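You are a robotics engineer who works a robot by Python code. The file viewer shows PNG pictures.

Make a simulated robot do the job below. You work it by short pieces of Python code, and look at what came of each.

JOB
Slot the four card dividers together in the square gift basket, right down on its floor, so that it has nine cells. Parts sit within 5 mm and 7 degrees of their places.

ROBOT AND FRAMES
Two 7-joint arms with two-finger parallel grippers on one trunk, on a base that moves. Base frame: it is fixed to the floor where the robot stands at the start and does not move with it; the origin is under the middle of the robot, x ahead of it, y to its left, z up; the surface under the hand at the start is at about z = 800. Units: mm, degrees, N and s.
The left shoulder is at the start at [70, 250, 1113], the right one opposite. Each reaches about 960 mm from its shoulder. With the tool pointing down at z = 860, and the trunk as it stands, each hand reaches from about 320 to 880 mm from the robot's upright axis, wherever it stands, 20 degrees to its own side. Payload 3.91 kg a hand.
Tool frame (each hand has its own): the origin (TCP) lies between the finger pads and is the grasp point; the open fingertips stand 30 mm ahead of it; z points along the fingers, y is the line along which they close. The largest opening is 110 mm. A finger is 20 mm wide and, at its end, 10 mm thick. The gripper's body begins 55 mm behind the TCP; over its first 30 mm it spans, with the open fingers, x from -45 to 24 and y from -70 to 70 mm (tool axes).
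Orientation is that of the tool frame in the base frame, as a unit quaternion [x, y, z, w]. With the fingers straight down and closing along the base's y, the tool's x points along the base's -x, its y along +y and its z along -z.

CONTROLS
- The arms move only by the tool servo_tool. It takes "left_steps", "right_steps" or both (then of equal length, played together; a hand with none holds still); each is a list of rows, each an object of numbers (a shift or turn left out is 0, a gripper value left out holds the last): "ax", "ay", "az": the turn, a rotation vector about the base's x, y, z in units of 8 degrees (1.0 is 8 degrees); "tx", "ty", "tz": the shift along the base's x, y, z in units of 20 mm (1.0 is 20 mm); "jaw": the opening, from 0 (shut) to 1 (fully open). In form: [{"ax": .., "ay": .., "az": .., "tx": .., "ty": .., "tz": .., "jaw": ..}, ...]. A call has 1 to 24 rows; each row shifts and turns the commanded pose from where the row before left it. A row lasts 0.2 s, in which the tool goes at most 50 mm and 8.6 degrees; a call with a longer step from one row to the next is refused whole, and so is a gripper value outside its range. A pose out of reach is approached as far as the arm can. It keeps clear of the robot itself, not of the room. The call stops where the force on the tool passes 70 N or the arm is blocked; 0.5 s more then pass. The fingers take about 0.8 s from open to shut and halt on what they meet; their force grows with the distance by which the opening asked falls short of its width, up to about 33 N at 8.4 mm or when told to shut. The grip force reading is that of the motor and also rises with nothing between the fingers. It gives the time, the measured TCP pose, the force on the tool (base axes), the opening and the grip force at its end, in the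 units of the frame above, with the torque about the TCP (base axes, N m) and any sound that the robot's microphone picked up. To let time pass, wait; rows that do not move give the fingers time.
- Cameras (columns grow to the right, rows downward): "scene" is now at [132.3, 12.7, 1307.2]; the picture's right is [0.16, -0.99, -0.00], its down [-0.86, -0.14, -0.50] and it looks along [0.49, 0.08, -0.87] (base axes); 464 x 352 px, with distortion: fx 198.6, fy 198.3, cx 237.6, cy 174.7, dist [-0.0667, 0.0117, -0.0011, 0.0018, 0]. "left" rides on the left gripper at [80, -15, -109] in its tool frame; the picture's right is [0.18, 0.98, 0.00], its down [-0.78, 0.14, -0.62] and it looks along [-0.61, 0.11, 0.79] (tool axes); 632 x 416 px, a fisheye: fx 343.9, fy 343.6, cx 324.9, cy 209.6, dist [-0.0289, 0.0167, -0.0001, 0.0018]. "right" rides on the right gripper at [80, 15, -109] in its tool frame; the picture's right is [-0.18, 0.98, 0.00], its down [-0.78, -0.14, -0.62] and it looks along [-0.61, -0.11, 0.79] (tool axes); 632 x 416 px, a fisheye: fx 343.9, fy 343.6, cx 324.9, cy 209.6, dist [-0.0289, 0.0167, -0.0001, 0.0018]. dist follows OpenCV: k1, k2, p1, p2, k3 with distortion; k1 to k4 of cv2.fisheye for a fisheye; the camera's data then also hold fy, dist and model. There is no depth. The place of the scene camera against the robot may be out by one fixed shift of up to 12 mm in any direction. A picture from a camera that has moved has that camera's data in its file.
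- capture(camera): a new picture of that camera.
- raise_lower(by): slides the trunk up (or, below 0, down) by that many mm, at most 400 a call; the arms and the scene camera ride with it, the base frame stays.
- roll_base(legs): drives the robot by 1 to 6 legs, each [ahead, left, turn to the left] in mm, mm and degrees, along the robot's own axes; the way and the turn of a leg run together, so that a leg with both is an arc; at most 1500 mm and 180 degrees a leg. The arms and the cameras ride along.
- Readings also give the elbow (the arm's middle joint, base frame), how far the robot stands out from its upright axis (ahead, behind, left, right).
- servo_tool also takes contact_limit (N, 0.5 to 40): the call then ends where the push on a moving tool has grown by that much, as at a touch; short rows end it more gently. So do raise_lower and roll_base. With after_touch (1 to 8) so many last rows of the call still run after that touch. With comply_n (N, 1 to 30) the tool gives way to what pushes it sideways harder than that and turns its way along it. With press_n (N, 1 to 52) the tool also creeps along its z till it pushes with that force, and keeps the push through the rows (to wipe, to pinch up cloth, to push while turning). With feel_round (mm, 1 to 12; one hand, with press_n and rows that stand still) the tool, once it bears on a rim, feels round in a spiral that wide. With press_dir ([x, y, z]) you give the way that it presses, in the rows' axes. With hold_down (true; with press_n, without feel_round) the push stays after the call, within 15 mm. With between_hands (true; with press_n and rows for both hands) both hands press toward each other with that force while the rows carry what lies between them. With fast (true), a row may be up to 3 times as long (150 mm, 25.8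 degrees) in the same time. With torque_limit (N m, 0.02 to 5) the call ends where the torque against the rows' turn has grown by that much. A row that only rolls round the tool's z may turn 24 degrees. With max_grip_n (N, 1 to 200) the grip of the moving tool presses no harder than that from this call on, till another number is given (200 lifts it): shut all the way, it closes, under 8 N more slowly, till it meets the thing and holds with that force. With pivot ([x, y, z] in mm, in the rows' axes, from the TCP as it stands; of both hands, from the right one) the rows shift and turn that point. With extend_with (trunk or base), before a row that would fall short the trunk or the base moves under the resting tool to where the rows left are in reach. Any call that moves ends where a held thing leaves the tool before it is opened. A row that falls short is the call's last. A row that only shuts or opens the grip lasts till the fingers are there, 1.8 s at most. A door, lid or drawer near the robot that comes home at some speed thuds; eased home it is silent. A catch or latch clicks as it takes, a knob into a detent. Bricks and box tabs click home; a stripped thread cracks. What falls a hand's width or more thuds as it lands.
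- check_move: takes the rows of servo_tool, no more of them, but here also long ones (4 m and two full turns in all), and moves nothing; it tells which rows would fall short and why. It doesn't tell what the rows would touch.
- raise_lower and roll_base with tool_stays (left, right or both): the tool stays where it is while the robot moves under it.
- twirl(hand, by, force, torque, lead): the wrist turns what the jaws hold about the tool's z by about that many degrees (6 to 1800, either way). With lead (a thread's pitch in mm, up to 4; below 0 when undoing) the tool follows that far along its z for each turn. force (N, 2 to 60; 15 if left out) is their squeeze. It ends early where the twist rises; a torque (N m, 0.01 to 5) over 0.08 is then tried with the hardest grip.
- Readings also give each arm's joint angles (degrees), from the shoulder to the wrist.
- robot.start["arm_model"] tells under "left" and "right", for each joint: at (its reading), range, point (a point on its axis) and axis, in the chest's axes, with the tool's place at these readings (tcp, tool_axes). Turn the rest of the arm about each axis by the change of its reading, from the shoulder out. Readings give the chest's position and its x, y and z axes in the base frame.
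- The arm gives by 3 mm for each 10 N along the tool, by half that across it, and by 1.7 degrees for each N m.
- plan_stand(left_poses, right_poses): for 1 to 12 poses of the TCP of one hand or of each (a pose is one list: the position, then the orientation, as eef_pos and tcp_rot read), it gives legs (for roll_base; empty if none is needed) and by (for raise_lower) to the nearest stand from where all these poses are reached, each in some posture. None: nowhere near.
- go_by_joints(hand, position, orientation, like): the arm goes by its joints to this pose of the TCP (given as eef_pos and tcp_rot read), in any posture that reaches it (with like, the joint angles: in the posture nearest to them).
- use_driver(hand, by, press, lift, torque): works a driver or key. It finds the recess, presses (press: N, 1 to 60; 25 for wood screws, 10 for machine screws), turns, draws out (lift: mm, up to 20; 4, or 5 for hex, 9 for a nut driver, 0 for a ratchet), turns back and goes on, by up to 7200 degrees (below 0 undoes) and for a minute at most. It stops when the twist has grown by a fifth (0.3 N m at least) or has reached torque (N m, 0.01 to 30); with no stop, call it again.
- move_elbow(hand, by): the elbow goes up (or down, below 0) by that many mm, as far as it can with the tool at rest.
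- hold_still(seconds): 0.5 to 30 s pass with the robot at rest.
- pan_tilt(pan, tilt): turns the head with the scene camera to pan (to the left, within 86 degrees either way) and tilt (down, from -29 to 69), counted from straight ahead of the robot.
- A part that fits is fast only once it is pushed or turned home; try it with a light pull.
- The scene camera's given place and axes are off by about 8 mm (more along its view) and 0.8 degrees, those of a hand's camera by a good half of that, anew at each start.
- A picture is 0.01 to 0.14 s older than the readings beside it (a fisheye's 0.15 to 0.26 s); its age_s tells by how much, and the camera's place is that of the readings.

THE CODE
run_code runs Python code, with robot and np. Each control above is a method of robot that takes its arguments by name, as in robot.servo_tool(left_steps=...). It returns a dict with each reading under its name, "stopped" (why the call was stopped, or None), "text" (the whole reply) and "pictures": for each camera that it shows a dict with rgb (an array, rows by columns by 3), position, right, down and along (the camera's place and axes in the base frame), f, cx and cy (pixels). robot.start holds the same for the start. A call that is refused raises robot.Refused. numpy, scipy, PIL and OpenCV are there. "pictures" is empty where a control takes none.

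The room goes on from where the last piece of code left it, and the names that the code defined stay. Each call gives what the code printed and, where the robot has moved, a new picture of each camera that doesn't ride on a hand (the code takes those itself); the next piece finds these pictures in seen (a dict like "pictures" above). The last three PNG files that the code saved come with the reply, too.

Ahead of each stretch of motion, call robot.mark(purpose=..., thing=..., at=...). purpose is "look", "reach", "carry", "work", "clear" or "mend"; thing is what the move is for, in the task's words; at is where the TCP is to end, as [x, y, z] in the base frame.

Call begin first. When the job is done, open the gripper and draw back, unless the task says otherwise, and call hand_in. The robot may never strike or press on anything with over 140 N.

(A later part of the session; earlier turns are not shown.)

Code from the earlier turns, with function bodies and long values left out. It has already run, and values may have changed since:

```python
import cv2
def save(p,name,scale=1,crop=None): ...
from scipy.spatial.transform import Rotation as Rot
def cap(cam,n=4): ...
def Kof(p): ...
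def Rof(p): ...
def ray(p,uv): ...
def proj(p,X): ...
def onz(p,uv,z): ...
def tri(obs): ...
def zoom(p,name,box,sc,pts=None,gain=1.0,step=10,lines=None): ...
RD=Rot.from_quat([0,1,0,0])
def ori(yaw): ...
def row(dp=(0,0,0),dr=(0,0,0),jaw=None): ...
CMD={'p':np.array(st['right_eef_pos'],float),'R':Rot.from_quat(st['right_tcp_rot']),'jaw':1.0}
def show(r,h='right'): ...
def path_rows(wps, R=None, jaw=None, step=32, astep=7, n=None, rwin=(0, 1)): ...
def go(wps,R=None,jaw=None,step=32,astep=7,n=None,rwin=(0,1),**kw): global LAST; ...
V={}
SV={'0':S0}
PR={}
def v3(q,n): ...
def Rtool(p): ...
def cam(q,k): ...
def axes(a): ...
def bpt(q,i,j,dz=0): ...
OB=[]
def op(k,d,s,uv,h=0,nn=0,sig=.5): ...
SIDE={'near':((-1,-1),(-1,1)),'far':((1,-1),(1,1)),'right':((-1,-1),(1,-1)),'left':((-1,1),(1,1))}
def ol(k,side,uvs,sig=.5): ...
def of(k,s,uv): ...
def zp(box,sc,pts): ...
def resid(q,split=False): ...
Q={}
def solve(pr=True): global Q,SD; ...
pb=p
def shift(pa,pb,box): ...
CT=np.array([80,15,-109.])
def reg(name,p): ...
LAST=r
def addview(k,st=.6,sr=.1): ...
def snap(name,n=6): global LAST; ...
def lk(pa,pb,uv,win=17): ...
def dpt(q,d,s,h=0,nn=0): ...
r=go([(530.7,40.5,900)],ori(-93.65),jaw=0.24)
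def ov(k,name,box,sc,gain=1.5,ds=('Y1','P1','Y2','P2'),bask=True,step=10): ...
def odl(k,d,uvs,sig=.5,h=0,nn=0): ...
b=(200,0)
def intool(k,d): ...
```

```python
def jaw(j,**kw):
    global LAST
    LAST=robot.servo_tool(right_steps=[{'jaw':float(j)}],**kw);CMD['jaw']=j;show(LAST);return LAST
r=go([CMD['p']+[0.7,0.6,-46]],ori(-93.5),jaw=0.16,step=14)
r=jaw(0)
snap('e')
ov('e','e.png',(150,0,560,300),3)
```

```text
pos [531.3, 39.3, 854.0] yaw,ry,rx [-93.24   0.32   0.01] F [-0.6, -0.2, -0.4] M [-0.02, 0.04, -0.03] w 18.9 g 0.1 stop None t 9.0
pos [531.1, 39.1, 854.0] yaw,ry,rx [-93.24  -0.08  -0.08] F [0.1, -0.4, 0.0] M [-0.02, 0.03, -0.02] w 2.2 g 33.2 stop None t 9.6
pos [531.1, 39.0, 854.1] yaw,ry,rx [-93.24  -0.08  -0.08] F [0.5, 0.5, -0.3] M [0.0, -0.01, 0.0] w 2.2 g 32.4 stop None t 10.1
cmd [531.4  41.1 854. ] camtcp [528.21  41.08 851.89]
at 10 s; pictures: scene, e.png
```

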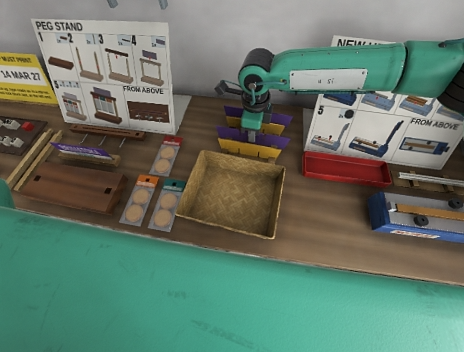

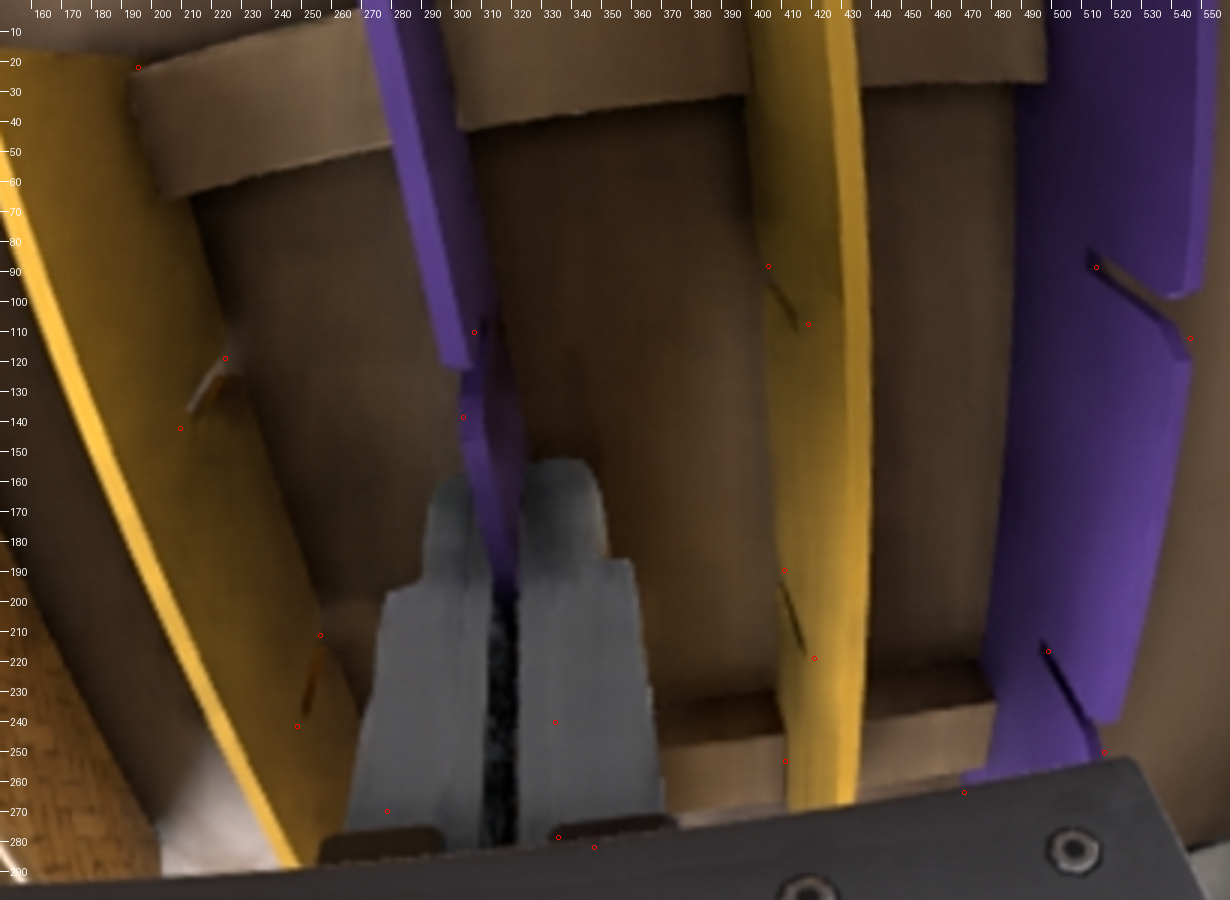

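```python
b=(150,0)
PR['mw']=(8,3)
def om(k,d,s,e,uv,sig=.5): OB.append((k,'p',lambda q,c:dpt(q,d,s*q['sP']/2+e*q['mw']/2),np.array(uv,float),sig))
om('e','P1',1,1,zp(b,3,[(456,368)])[0]);om('d','P1',1,1,zp((200,0),4,[(436,334)])[0]);om('d','P1',-1,1,zp((200,0),4,[(535,826)])[0])
om('e','P2',1,1,zp(b,3,[(1192,292)])[0]);om('e','P2',1,-1,zp(b,3,[(1183,361)])[0]);om('e','P2',-1,1,zp(b,3,[(1110,721)])[0])
odl('e','P1',zp(b,3,[(377,10),(415,190),(452,350)]))
odl('e','Y1',zp(b,3,[(15,210),(92,410),(180,620),(287,855)]))
odl('e','Y2',zp(b,3,[(838,10),(857,250),(860,500),(850,790)]))
odl('e','P2',zp(b,3,[(1207,10),(1200,180),(1160,500)]))
op('d','Y1','s+',(237,103.5),.5,1.5,1);op('e','Y1','s+',(212.5,139),.5,1.5,1);op('e','Y1','s-',(250.5,239),.5,1.5,1);op('e','Y2','s+',(415.5,109),.5,-1.5,1);op('e','Y2','s-',(418,217.5),.5,-1.5,1)
del OB[94]
solve();intool('e','P1')
robot.mark(purpose='carry',thing='first purple card divider',at=[313,65,853])
n_,u_=axes(Q['Ba']);BC=np.array([Q['Bx'],Q['By'],0])
tgt=BC-n_*29.7;print(tgt)
p0=CMD['p'].copy()
r=go([p0+[0,0,25]],step=12)
r=go([p0+[0,0,100],(tgt[0]+3,tgt[1]+.5,950),(tgt[0]+3,tgt[1]+.5,922)],ori(-95.2),step=28,rwin=(.25,.9))
snap('f')
ov('f','f.png',(0,0,632,320),2,ds=(),step=20)
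ov('Sf','sf.png',(150,120,320,270),7,ds=())
```

```text
rms 0.720254084021944
ht0=3.01±1.03; hr0=0.13±0.10; st0=7.02±2.73; sr0=0.15±0.33; lt0=-3.17±2.07; lr0=-0.23±0.24; ht1=1.07±0.37; hr1=0.36±0.13; st1=6.88±3.18; sr1=0.50±0.30; lt1=1.76±1.95; lr1=0.16±0.27; ht2=1.74±1.26; hr2=-0.32±0.14; st2=-16.29±3.00; sr2=-0.22±0.19; lt2=3.62±2.62; lr2=-0.25±0.20; Y1x=483.75±0.45; Y1y=43.58±0.76; Y1a=-3.61±0.18; P1x=528.21±0.38; P1y=40.36±0.73; P1a=-3.65±0.16; Y2x=573.29±0.41; Y2y=37.90±0.74; Y2a=-3.68±0.17; P2x=617.82±0.49; P2y=35.03±0.72; P2a=-3.74±0.17; zt=854.55±1.52; H=50.88±0.67; LP=219.03±0.85; LY=180.05±0.71; sP=71.12±0.34; sY=58.63±0.57; Bx=339.09±0.91; By=64.18±0.98; Ba=-5.13±0.18; BA=187.51±0.91; BB=227.60±1.01; Bz=856.14±1.56; xf=9.43±1.01; zf=29.99±0.94; yf=0.73±0.26; tap=8.83±0.43; mw=9.26±0.25
big 46 a p [457.5  31.5] [-3.74  0.03]
big 112 e l [154.5  69.5] [ 0.08  2.65  2.72 -0.81]
P1 top centre in tool [-0.11  0.22 -1.91] u [57.3   0.28 -0.01] n [-0.28 57.3   0.01] T [527.99  40.49 852.64] dv [-0.22 -0.59  0.75] [ 0.06  0.04 -0.01]
[309.51  66.83   0.  ]
pos [530.1, 39.4, 877.7] yaw,ry,rx [-93.24  -0.16  -0.  ] F [-0.3, -0.4, -0.7] M [0.0, 0.0, -0.01] w 2.2 g 33.1 stop None t 11.0
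pos [311.4, 66.3, 921.5] yaw,ry,rx [-95.35   0.02  -0.32] F [-0.7, -0.6, 0.0] M [0.01, 0.01, -0.01] w 2.2 g 33.0 stop None t 14.3
pos [311.4, 66.4, 921.6] yaw,ry,rx [-95.35   0.09  -0.24] F [0.6, 0.6, -0.6] M [-0.02, 0.02, -0.05] w 2.2 g 33.1 stop None t 14.8
cmd [312.51  67.33 922.  ] camtcp [309.78  67.56 920.6 ]
at 15 s; pictures: scene, f.png, sf.png
```

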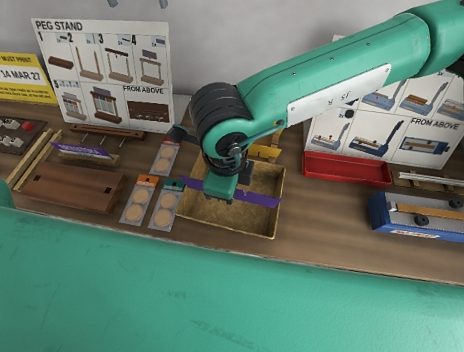

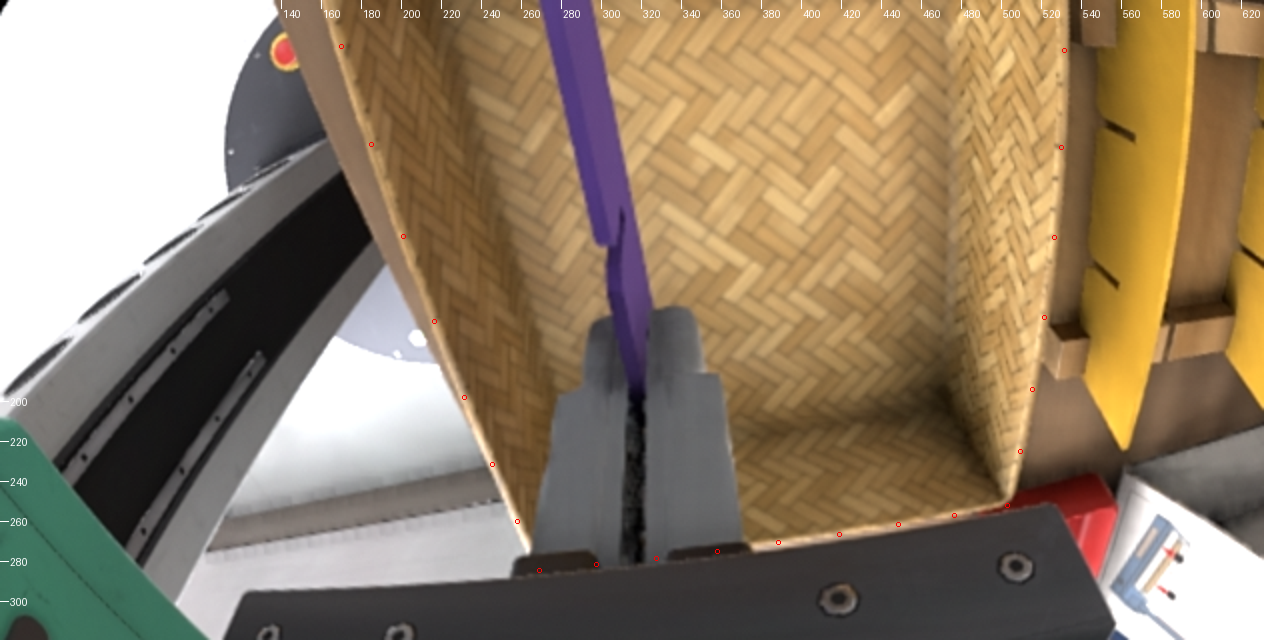

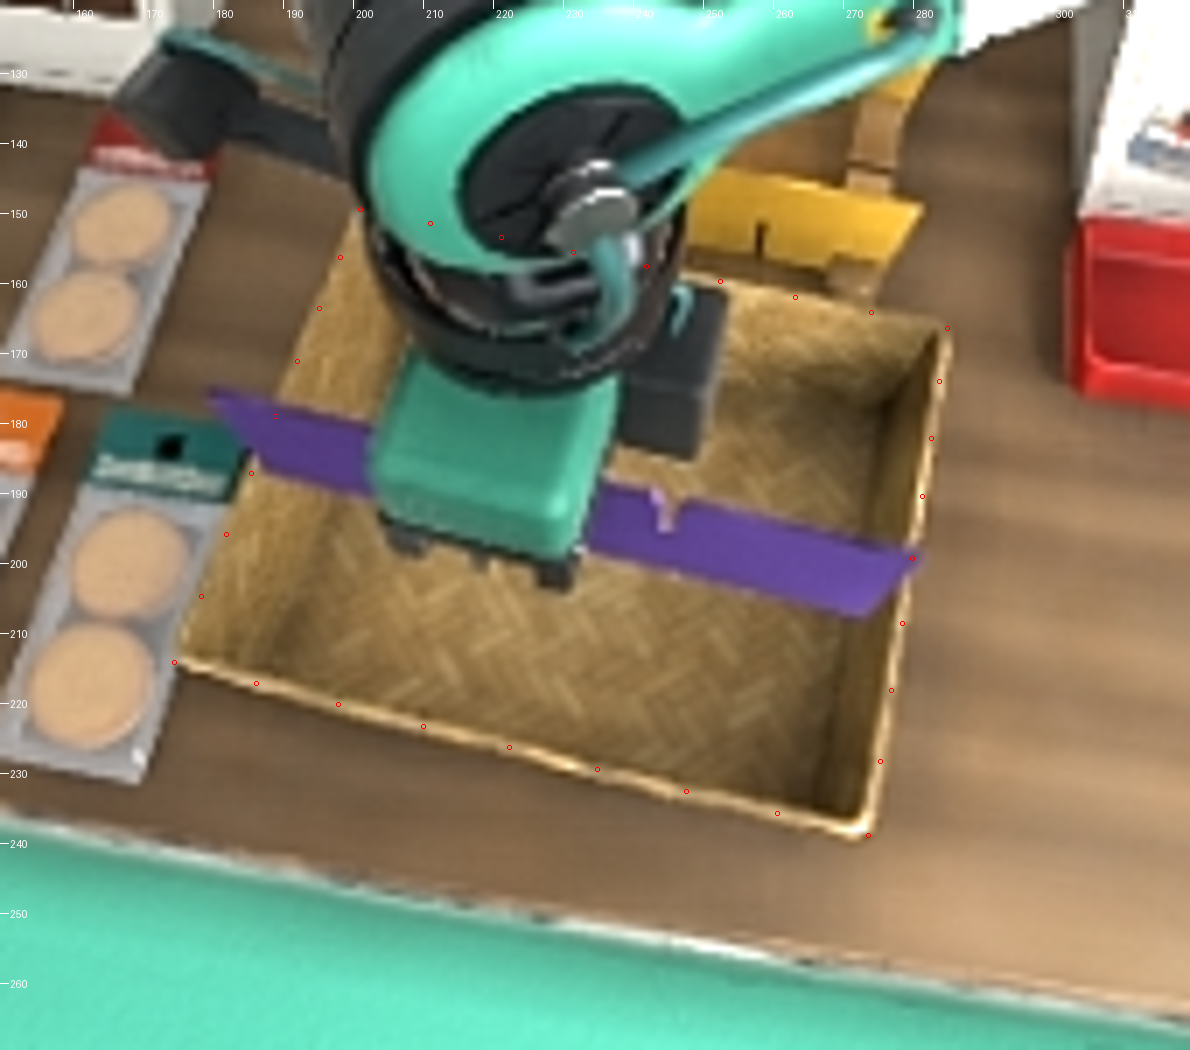

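```python
zoom(V['f'],'f1.png',(130,0,300,290),4,gain=1.2)
zoom(V['f'],'f2.png',(360,0,632,290),5,gain=1.2)
zoom(SV['f'],'sf.png',(170,160,295,245),11,gain=1.3)
```

```text
at 15 s; pictures: f1.png, f2.png, sf.png
```

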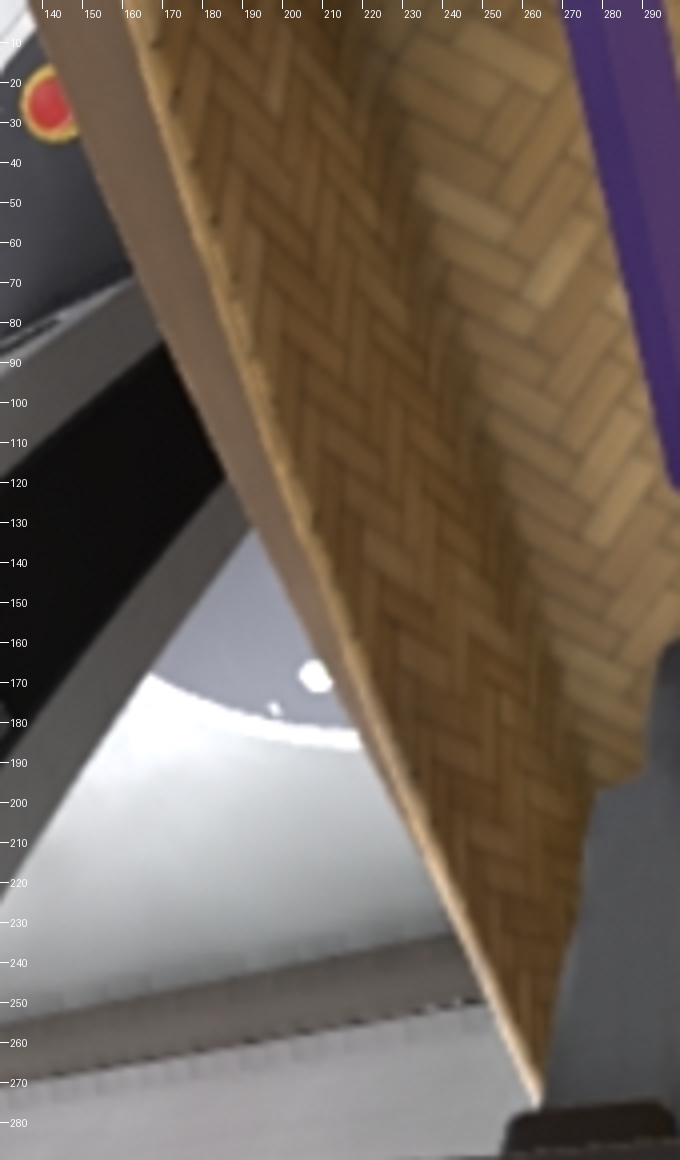

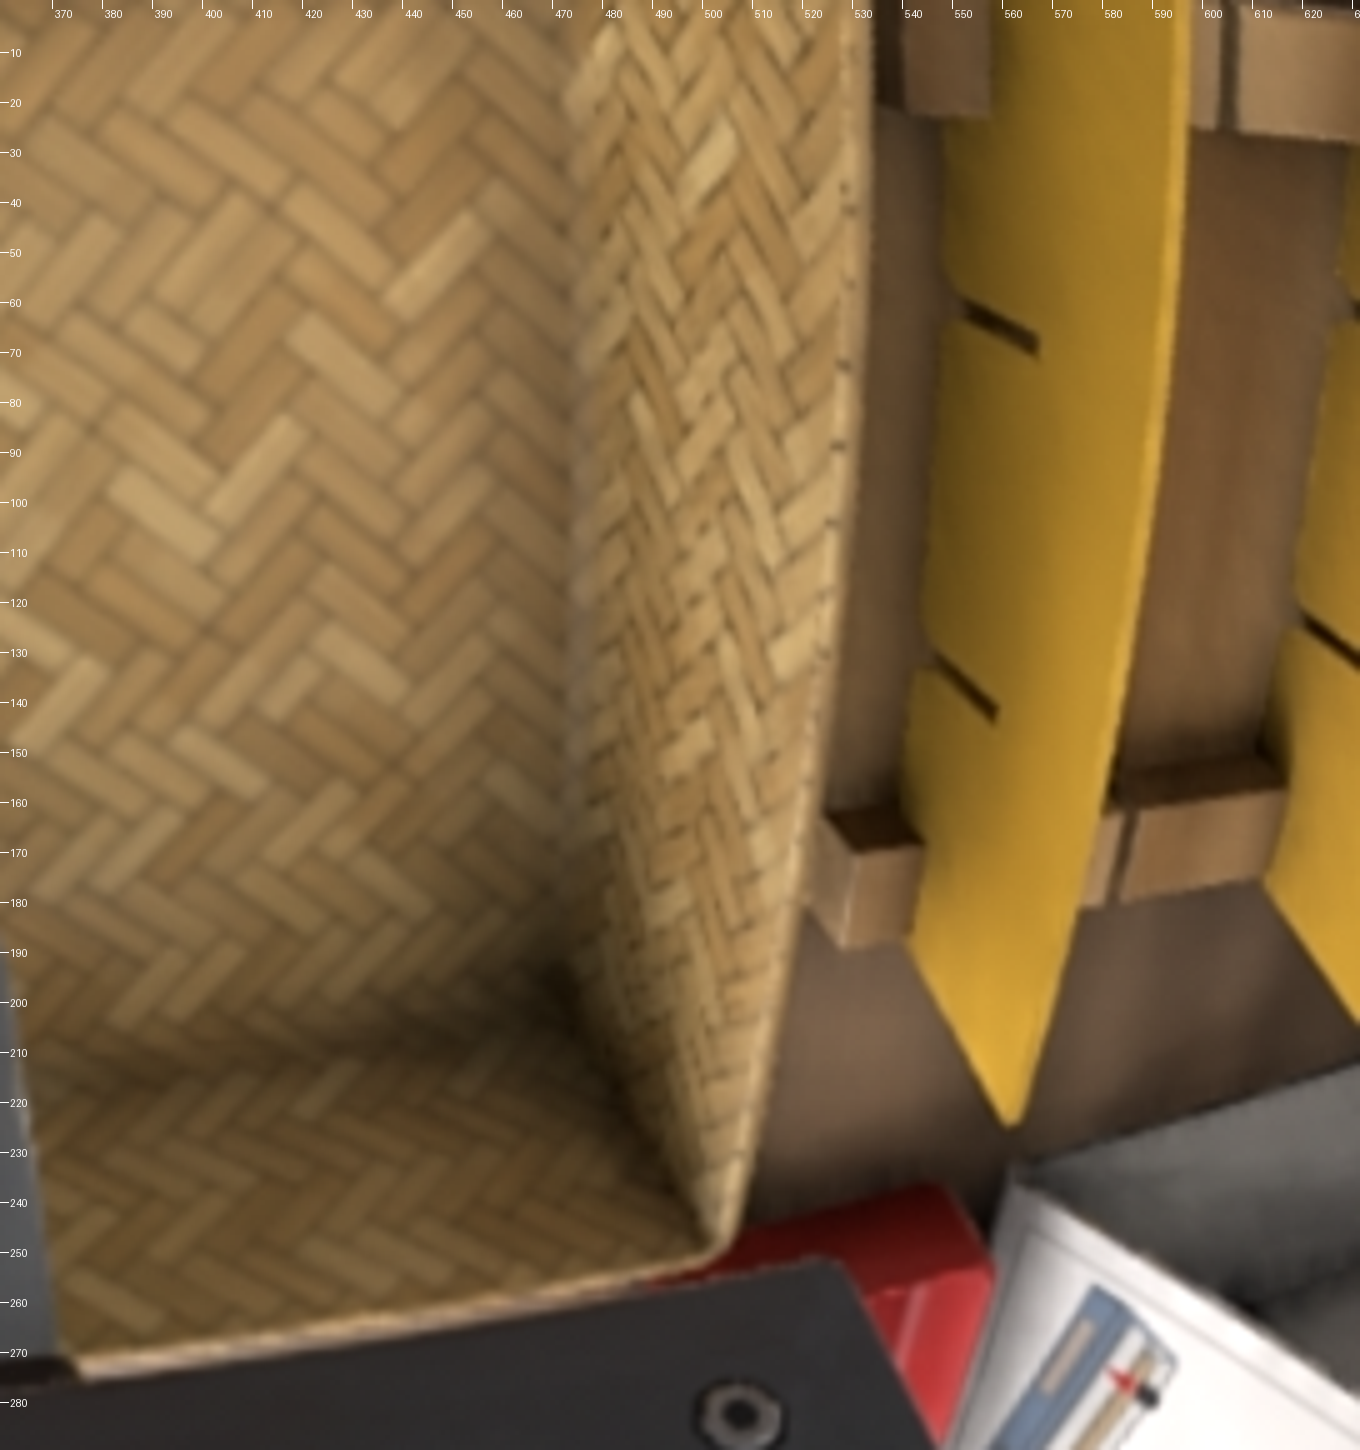

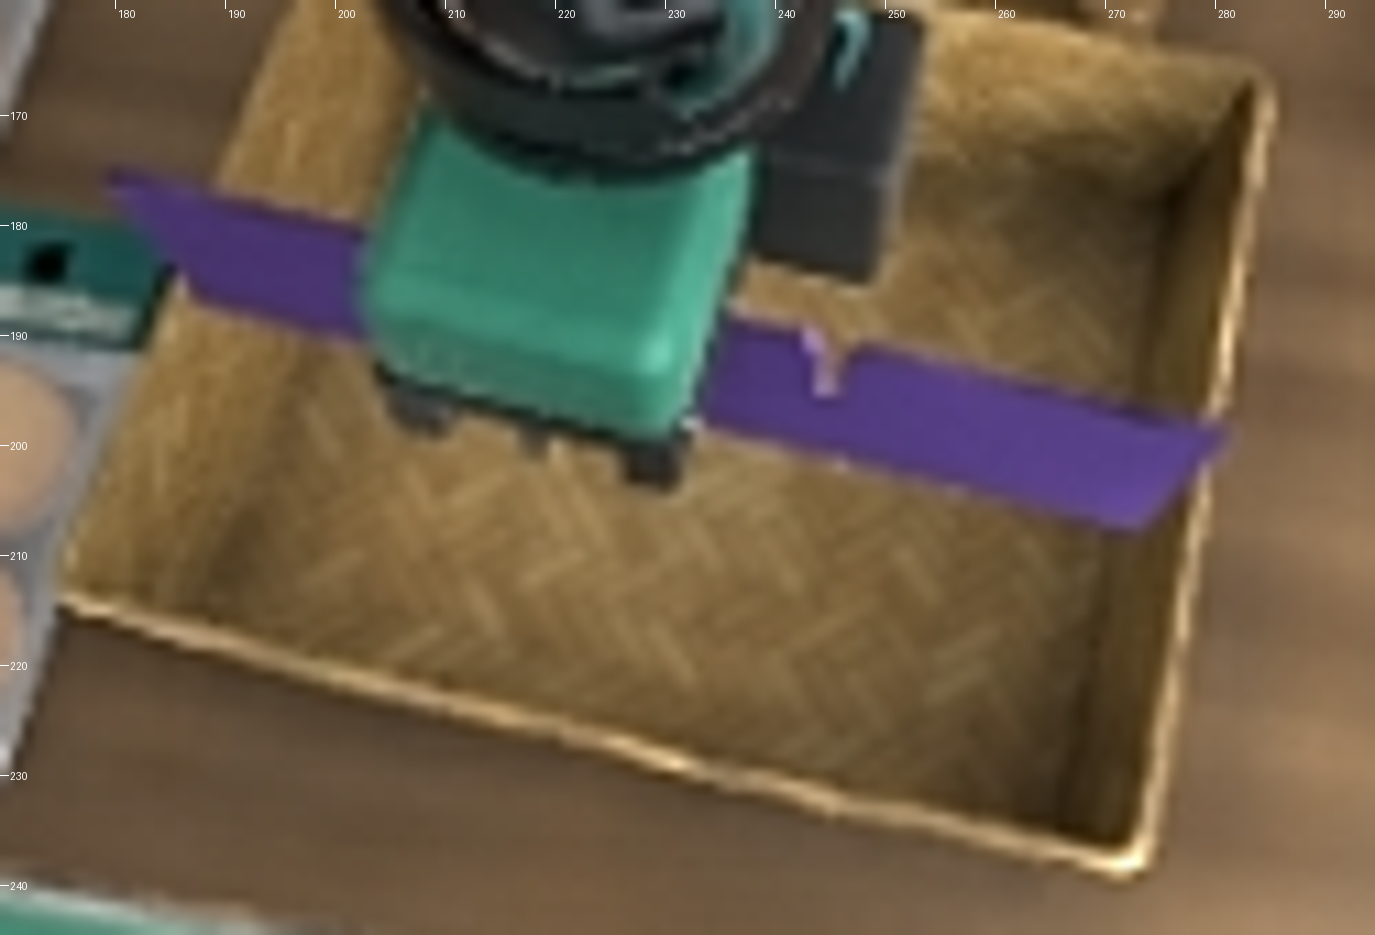

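```python
_cam0=cam
def cam(q,k):
    p=_cam0(q,k)
    if k[0]=='S':
        p['position']=p['position']+v3(q,f'w{k}t');R=Rot.from_rotvec(v3(q,f'w{k}r'),degrees=True).as_matrix()@Rof(p);p['right'],p['down'],p['along']=R.T
    return p
def addS(k):
    for i in range(3): PR[f'w{k}t{i}']=(0,.5);PR[f'w{k}r{i}']=(0,.04)
addS('S0');addS('Sf')
ol('f','near',zp((130,0),4,[(140,20),(178,150),(228,310),(280,465),(350,650),(436,870),(532,1090)]))
b=(360,0)
ol('f','far',zp(b,5,[(864,20),(863,200),(853,430),(836,610),(800,860),(762,1070),(738,1200)]))
ol('f','right',zp(b,5,[(100,1368),(350,1329),(570,1287),(680,1265)]))
op('f','Y1','-',zp(b,5,[(1013,1127)])[0]);op('f','Y1','s+',zp(b,5,[(1040,347)])[0],.5,-1.5);op('f','Y1','s-',zp(b,5,[(997,717)])[0],.5,-1.5)
op('f','Y1','-',zp(b,5,[(908,945)])[0],1,-1.5,1);op('f','Y2','-',zp(b,5,[(1263,880)])[0],1,-1.5,1)
odl('f','Y1',zp(b,5,[(1183,20),(1171,300),(1138,570),(1104,770)]))
def held(q,kg,k,X):
    a=cam(q,kg);c=cam(q,k);return c['T']+c['Rt']@(a['Rt'].T@(X-a['T']))
def oh(k,kg,d,s,uv,h=0,nn=0,sig=.4): OB.append(('S'+k,'p',lambda q,c:held(q,kg,k,dpt(q,d,s,h,nn)),np.array(uv,float),sig))
b=(170,160)
oh('f','e','P1','+',zp(b,11,[(100,172)])[0]);oh('f','e','P1','-',zp(b,11,[(1234,432)])[0]);oh('f','e','P1','-',zp(b,11,[(1138,532)])[0],1,-1.5);oh('f','e','P1','+',zp(b,11,[(195,302)])[0],1,-1.5);oh('f','e','P1','s-',zp(b,11,[(824,398)])[0],.5,1.5,.6)
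ol('Sf','near',zp(b,11,[(90,608),(330,672),(680,762),(830,800),(1090,858)]),.4)
ol('Sf','right',zp(b,11,[(1260,130),(1222,380),(1187,600),(1150,820)]),.4)
solve()
def inb(X):
    n,u=axes(Q['Ba']);d=np.array(X)-[Q['Bx'],Q['By'],0];return np.array([d@n,d@u,d[2]])
def heldrep(kg,k,d):
    for s,h in ((0,0),(0,1),('-',1),('+',1)): print(d,s,h,inb(held(Q,kg,k,dpt(Q,d,s,h))))
    c=cam(Q,k);print('tool in basket',inb(c['T']),(Rot.from_matrix(c['Rt'])*RD.inv()).as_euler('zyx',degrees=True),'dv',v3(Q,f'v{k}t'),v3(Q,f'v{k}r'))
heldrep('e','f','P1')
```

```text
rms 0.9211421849094421
ht0=2.98±0.85; hr0=0.20±0.08; st0=4.62±1.78; sr0=0.20±0.29; lt0=-3.03±2.05; lr0=-0.22±0.24; ht1=1.33±0.33; hr1=0.39±0.10; st1=6.20±2.58; sr1=0.12±0.23; lt1=1.93±1.80; lr1=0.16±0.26; ht2=1.67±1.25; hr2=-0.26±0.12; st2=-20.02±2.32; sr2=-0.20±0.16; lt2=3.69±2.59; lr2=-0.29±0.20; Y1x=483.59±0.36; Y1y=43.79±0.67; Y1a=-3.64±0.15; P1x=528.16±0.35; P1y=40.40±0.65; P1a=-3.71±0.14; Y2x=573.31±0.40; Y2y=37.85±0.68; Y2a=-3.73±0.16; P2x=617.84±0.47; P2y=35.00±0.66; P2a=-3.81±0.15; zt=854.25±1.40; H=50.35±0.56; LP=219.05±0.66; LY=180.42±0.55; sP=71.14±0.27; sY=58.73±0.45; Bx=339.03±0.51; By=64.43±0.82; Ba=-5.25±0.14; BA=187.88±0.54; BB=227.34±0.70; Bz=856.48±1.39; xf=9.46±0.88; zf=29.98±0.94; yf=0.75±0.26; tap=8.49±0.38; mw=9.23±0.24
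big 46 a p [457.5  31.5] [-3.19 -0.25]
big 112 e l [154.5  69.5] [ 0.27  2.8   2.8  -0.79]
big 126 f p [541.1 188.5] [-4.78 -7.  ]
big 127 f p [612.1 175.5] [-5.43 -5.6 ]
P1 0 0 [-29.05   0.09 922.48]
P1 0 1 [-29.17  -0.06 872.13]
P1 - 1 [ -29.89 -101.09  872.44]
P1 + 1 [-28.45 100.97 871.82]
tool in basket [-29.3   0.2 920.7] [-95.31   0.14  -0.2 ] dv [ 0.08 -0.25  0.1 ] [ 0.05 -0.01 -0.01]
at 15 s; pictures: none, as the robot has not moved
```

```python
PR['tapY']=(6,5)
def dpt(q,d,s,h=0,nn=0):
    n,u=axes(q[d+'a']);L=q['L'+d[0]]-2*h*q['tap' if d[0]=='P' else 'tapY'];sp=q['s'+d[0]]
    s={'-':-L/2,'+':L/2,'s-':-sp/2,'s+':sp/2}.get(s,s)
    return np.array([q[d+'x'],q[d+'y'],q.get(d+'z',q['zt'])-h*q['H']])+s*u+nn*n
solve(False);print(Q['H'],Q['sY'],Q['tap'],Q['tapY']);heldrep('e','f','P1')
r=go([CMD['p']+[-0.2,0,-61]],step=15,)
r=go([CMD['p']+[0,0,-12]],n=12,contact_limit=3)
snap('g')
ov('g','g.png',(0,0,632,320),2,ds=(),step=20,gain=1.2)
ov('Sg','sf.png',(150,120,320,270),7,ds=())
```

```text
rms 0.8632562860459143
big 46 a p [457.5  31.5] [-1.12 -2.65]
big 53 0 p [406.  40.] [-2.62  0.03]
big 112 e l [154.5  69.5] [ 0.25  2.78  2.78 -0.81]
big 126 f p [541.1 188.5] [-5.18 -3.95]
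big 127 f p [612.1 175.5] [-6.05 -2.71]
50.06949439968036 58.68419827768004 9.235055976501421 5.202879667752509
P1 0 0 [-29.07   0.06 922.39]
P1 0 1 [-29.18  -0.09 872.32]
P1 - 1 [ -29.9  -100.5   872.63]
P1 + 1 [-28.46 100.32 872.02]
tool in basket [-29.31   0.11 920.64] [-95.31   0.14  -0.2 ] dv [ 0.12 -0.25  0.04] [ 0.05 -0.01 -0.01]
pos [310.7, 65.5, 863.2] yaw,ry,rx [-95.27   0.01  -0.32] F [-0.7, 0.1, 1.1] M [0.03, 0.02, 0.01] w 2.2 g 33.1 stop None t 16.3
pos [311.1, 64.6, 854.2] yaw,ry,rx [-95.35   0.09  -0.24] F [-0.3, -0.2, -0.2] M [0.05, 0.0, -0.04] w 2.2 g 32.9 stop stopped in row 10 (right hand): the force on the tool changed by as much as was asked; the commanded pose now lies on the row's line, as far along as the tool got t 18.8
pos [311.0, 64.6, 854.2] yaw,ry,rx [-95.35   0.02  -0.32] F [0.4, 0.1, 1.0] M [0.03, -0.01, -0.03] w 2.2 g 32.7 stop None t 19.3
cmd [311.1  64.6 854.2] camtcp [310.68  68.36 852.48]
at 19 s; pictures: scene, g.png, sf.png
```

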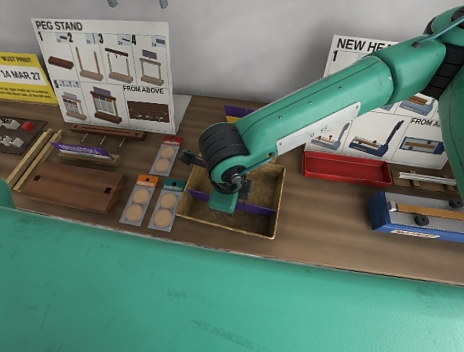

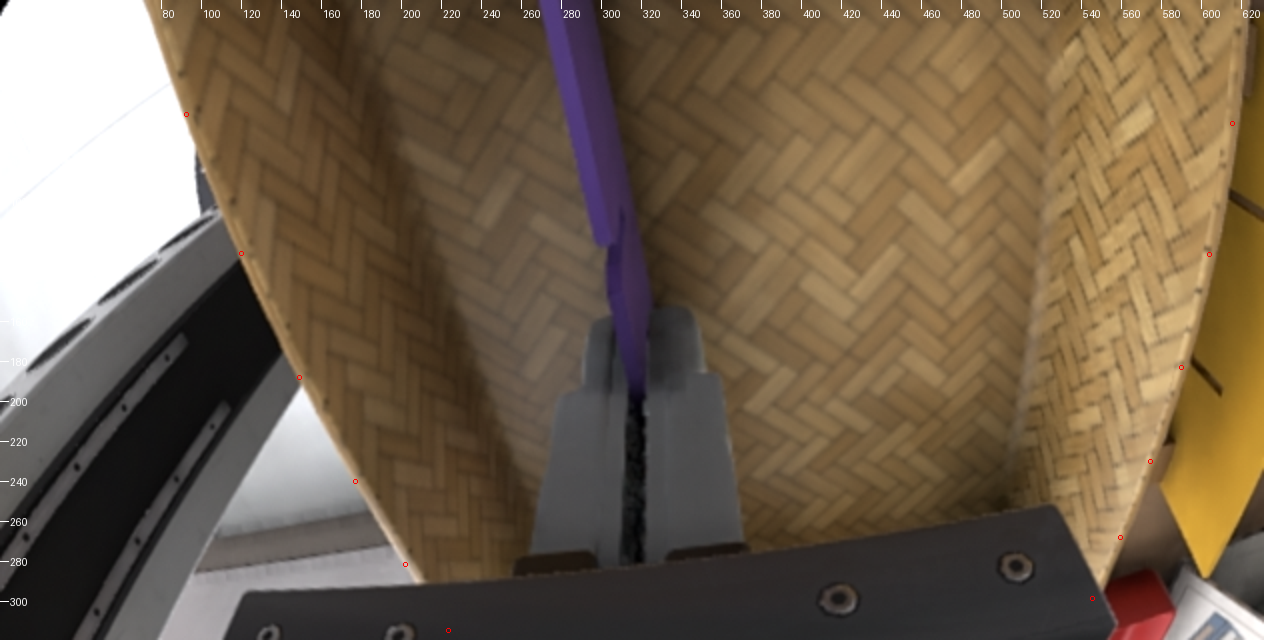

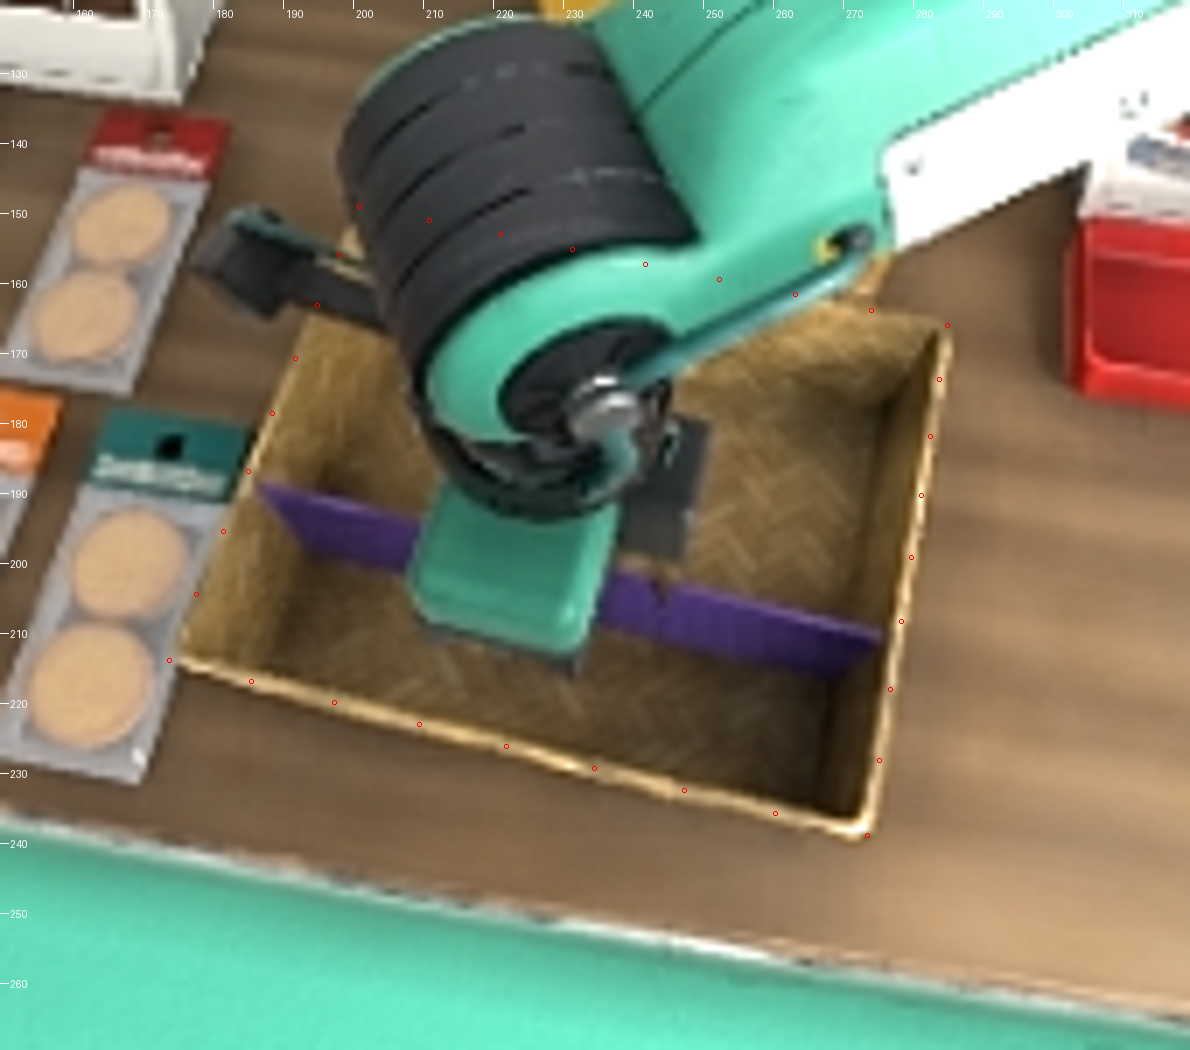

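```python
CMD['p']=np.array([312.31,67.33,853.5])
def go(wps,R=None,jaw=None,step=32,astep=7,n=None,rwin=(0,1),**kw):
    global LAST
    rows,X,R=path_rows(wps,R,jaw,step,astep,n,rwin)
    r=robot.servo_tool(right_steps=rows,**kw);LAST=r
    CMD['p']=X[-1].copy();CMD['R']=R
    if jaw is not None:CMD['jaw']=jaw
    if r['stopped']: CMD['p'][2]=r['right_eef_pos'][2]-.5
    show(r);return r
robot.mark(purpose='clear',thing='first purple card divider',at=[311,65,915])
LAST=robot.servo_tool(right_steps=[{'jaw':.12},{'jaw':.24}]);CMD['jaw']=.24;show(LAST)
snap('h')
ov('h','g.png',(0,0,632,320),2,ds=(),step=20,gain=1.2)
ov('Sh','sf.png',(150,120,320,270),7,ds=())
```

```text
pos [311.1, 65.6, 854.2] yaw,ry,rx [-95.35   0.18  -0.32] F [-0.2, -0.7, -0.1] M [-0.02, 0.0, 0.04] w 26.0 g 0.0 stop None t 20.3
pos [311.2, 65.5, 854.2] yaw,ry,rx [-95.35   0.18  -0.32] F [1.3, 0.8, -0.8] M [0.01, 0.0, 0.05] w 26.0 g 0.0 stop None t 20.8
cmd [312.31  67.33 853.5 ] camtcp [309.63  66.96 851.86]
at 21 s; pictures: scene, g.png, sf.png
```

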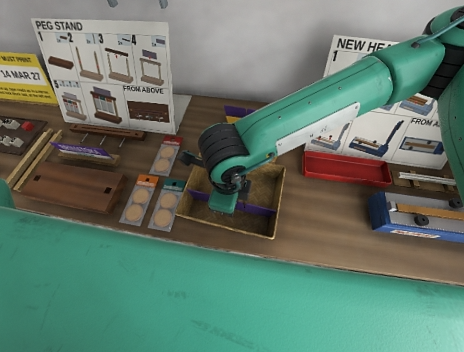

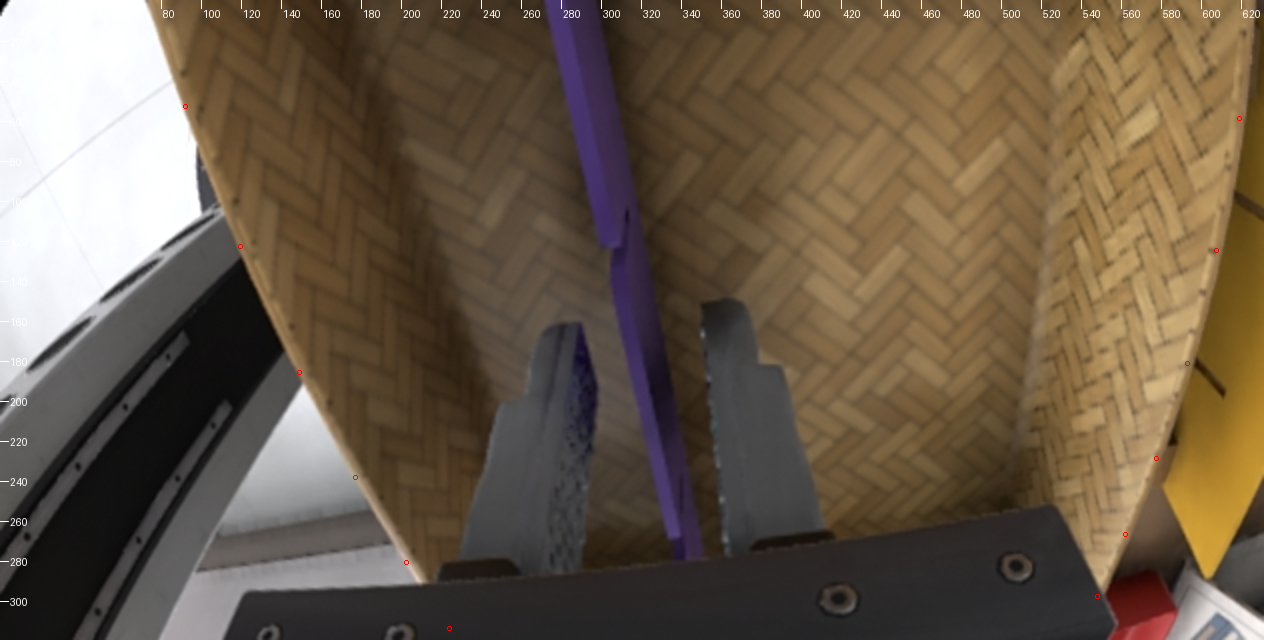

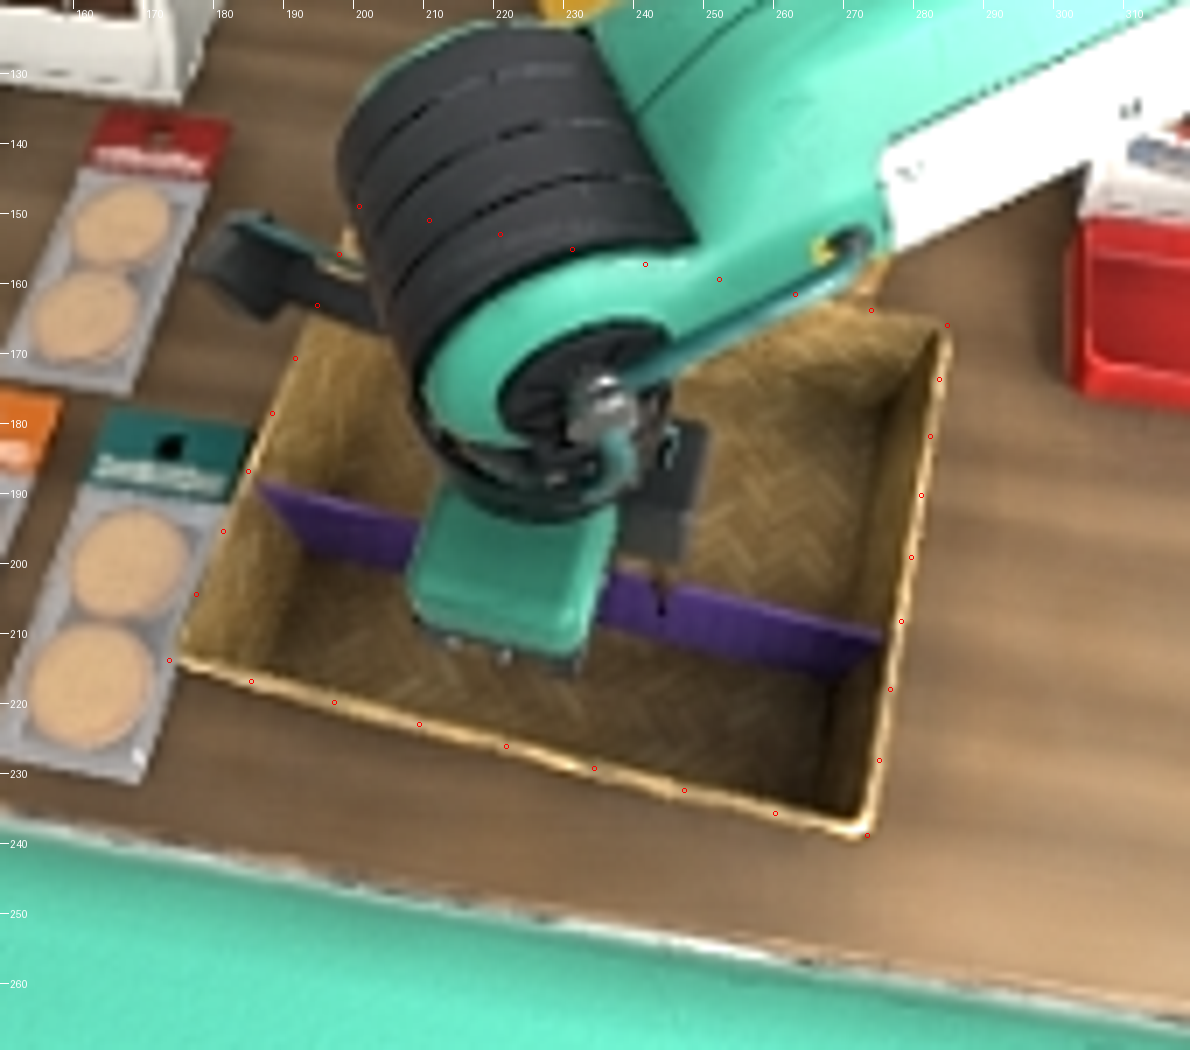

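```python
print(LAST['right_elbow'],LAST['right_joint angles'],LAST['chest position'])
cs=cam(Q,'Sa');c0=cam(Q,'0')
n=np.cross(ray(c0,(346,85)),ray(c0,(373,275)));d=ray(cs,(333,35.5))
X=cs['position']+d*((c0['position']-cs['position'])@n)/(d@n);print('top-left',X)
d=ray(cs,(304,150));print('bl',cs['position']+d*((c0['position']-cs['position'])@n)/(d@n))
zoom(SV['a'],'a.png',(220,0,464,180),5)
zoom(SV['e'],'e.png',(220,0,464,180),5,pts=proj(cam(Q,'Se'),[(529,40,1044),X]))
r=robot.check_move(right_steps=[row((0,0,80)),row((308,-32,0)),row((0,0,-80))]);print(r['text'])
```

```text
[467.7, -253.1, 1146.8] [95.5, 3.1, -105.4, 123.6, -93.7, 74.6, 35.6] [4.1, 2.3, 1111.2]
top-left [ 661.95 -121.43 1063.83]
bl [ 517.84 -120.44  812.23]
every row is in reach
at 21 s; pictures: scene, a.png, e.png
```

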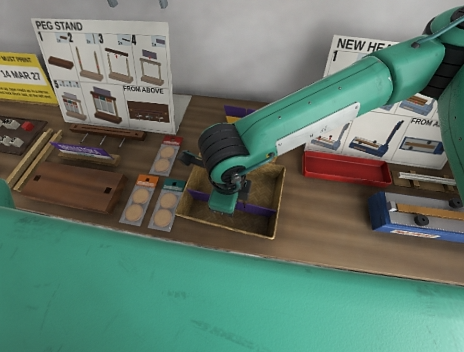

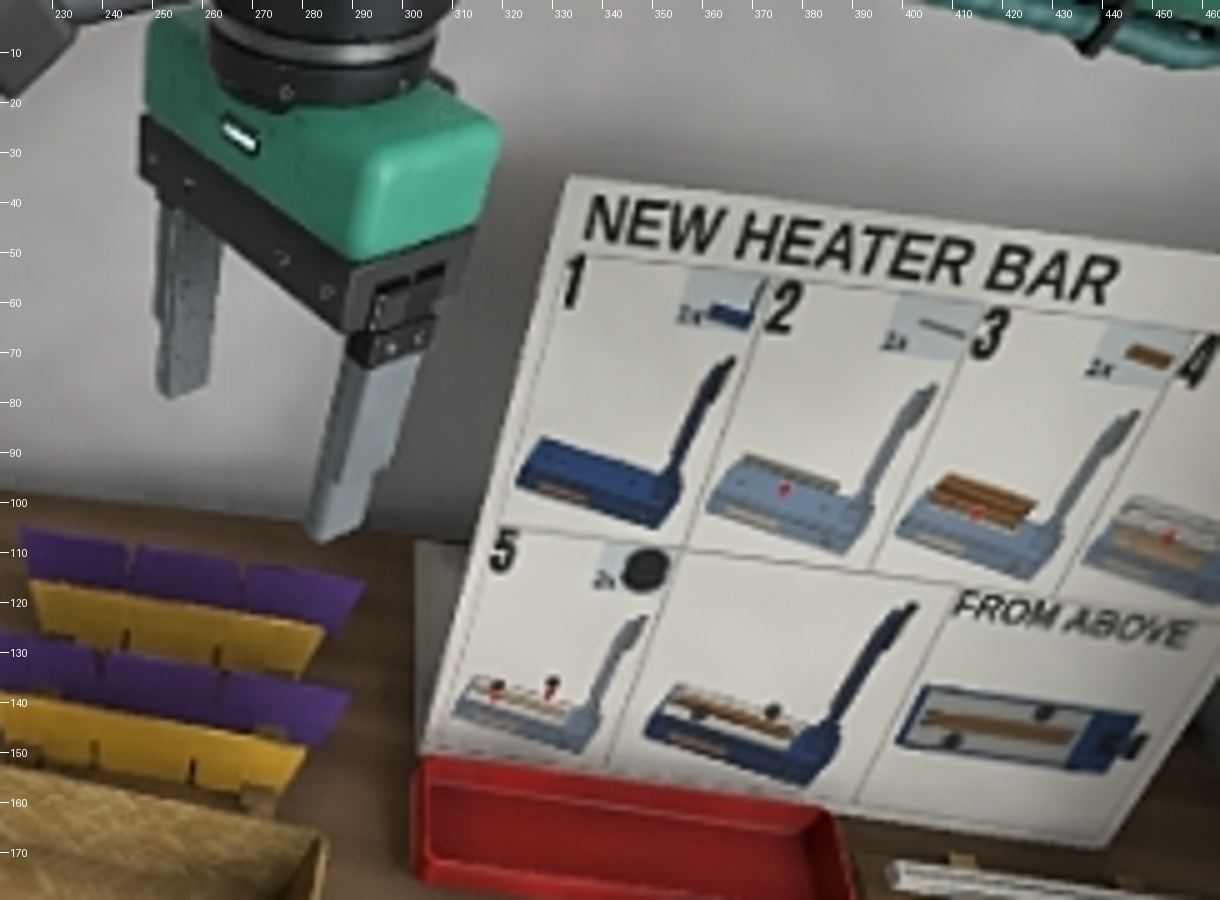

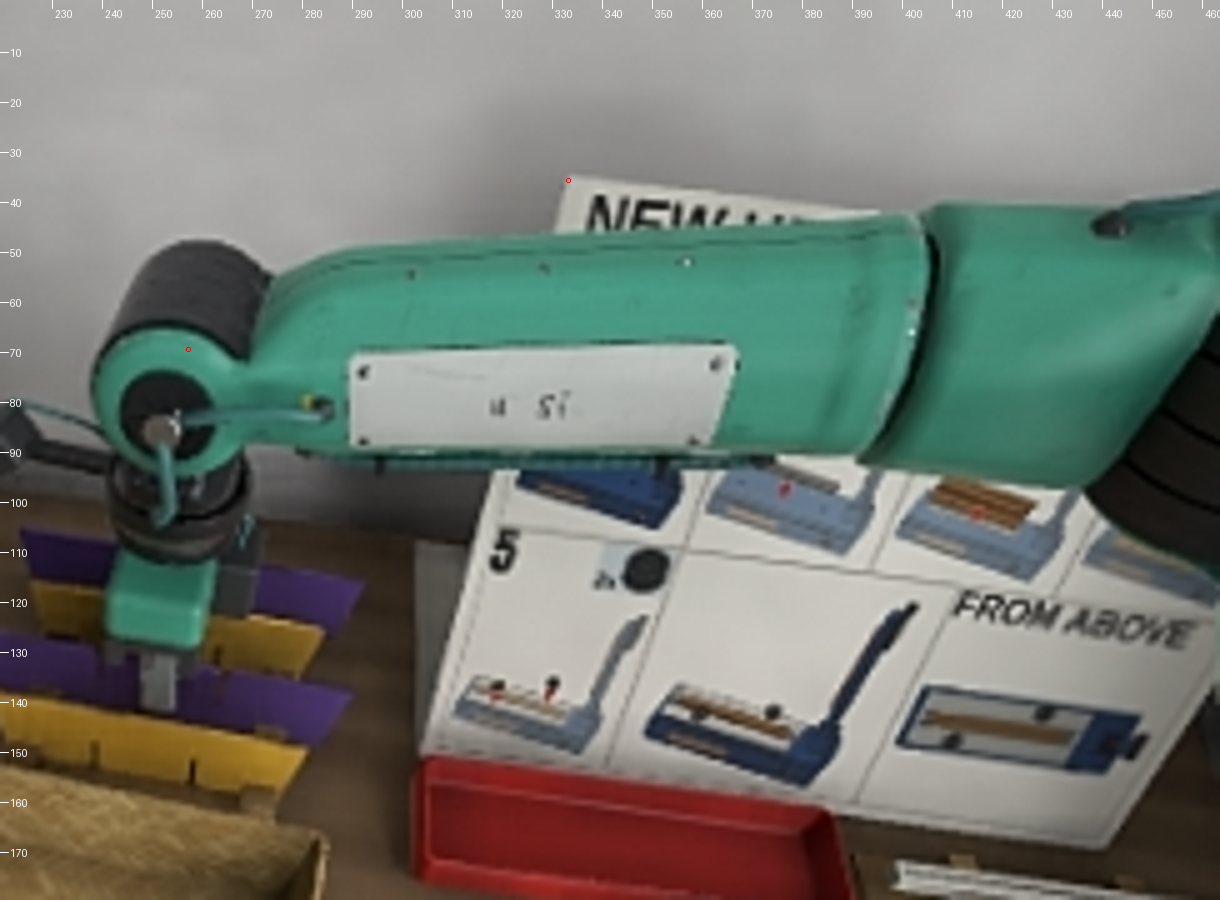

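```python
p0=CMD['p'].copy()
r=go([p0+[0,0,42]],step=16)
robot.mark(purpose='reach',thing='second purple card divider',at=[620,34,854])
r=go([p0+[0,0,78],(620.8,35.8,935),(620.8,35.8,897)],ori(-93.7),step=32)
print(r['right_elbow'])
snap('i')
ov('i','i.png',(120,0,420,300),4,ds=('Y1','Y2','P2'))
```

```text
pos [312.3, 64.8, 895.0] yaw,ry,rx [-95.35   0.18  -0.32] F [-0.5, 0.0, -0.5] M [0.01, 0.03, -0.02] w 26.0 g 0.1 stop None t 22.1
pos [620.9, 34.9, 895.7] yaw,ry,rx [-93.65   0.34  -0.48] F [0.6, -0.6, 0.4] M [-0.01, 0.01, -0.01] w 26.0 g 0.0 stop None t 25.7
[465.3, -301.2, 1138.3]
pos [620.9, 34.8, 895.9] yaw,ry,rx [-93.65   0.34  -0.48] F [-0.3, -1.0, 0.3] M [0.05, -0.01, 0.01] w 26.0 g 0.1 stop None t 26.2
cmd [620.8  35.8 897. ] camtcp [618.74  35.94 895.44]
at 26 s; pictures: scene, i.png
```

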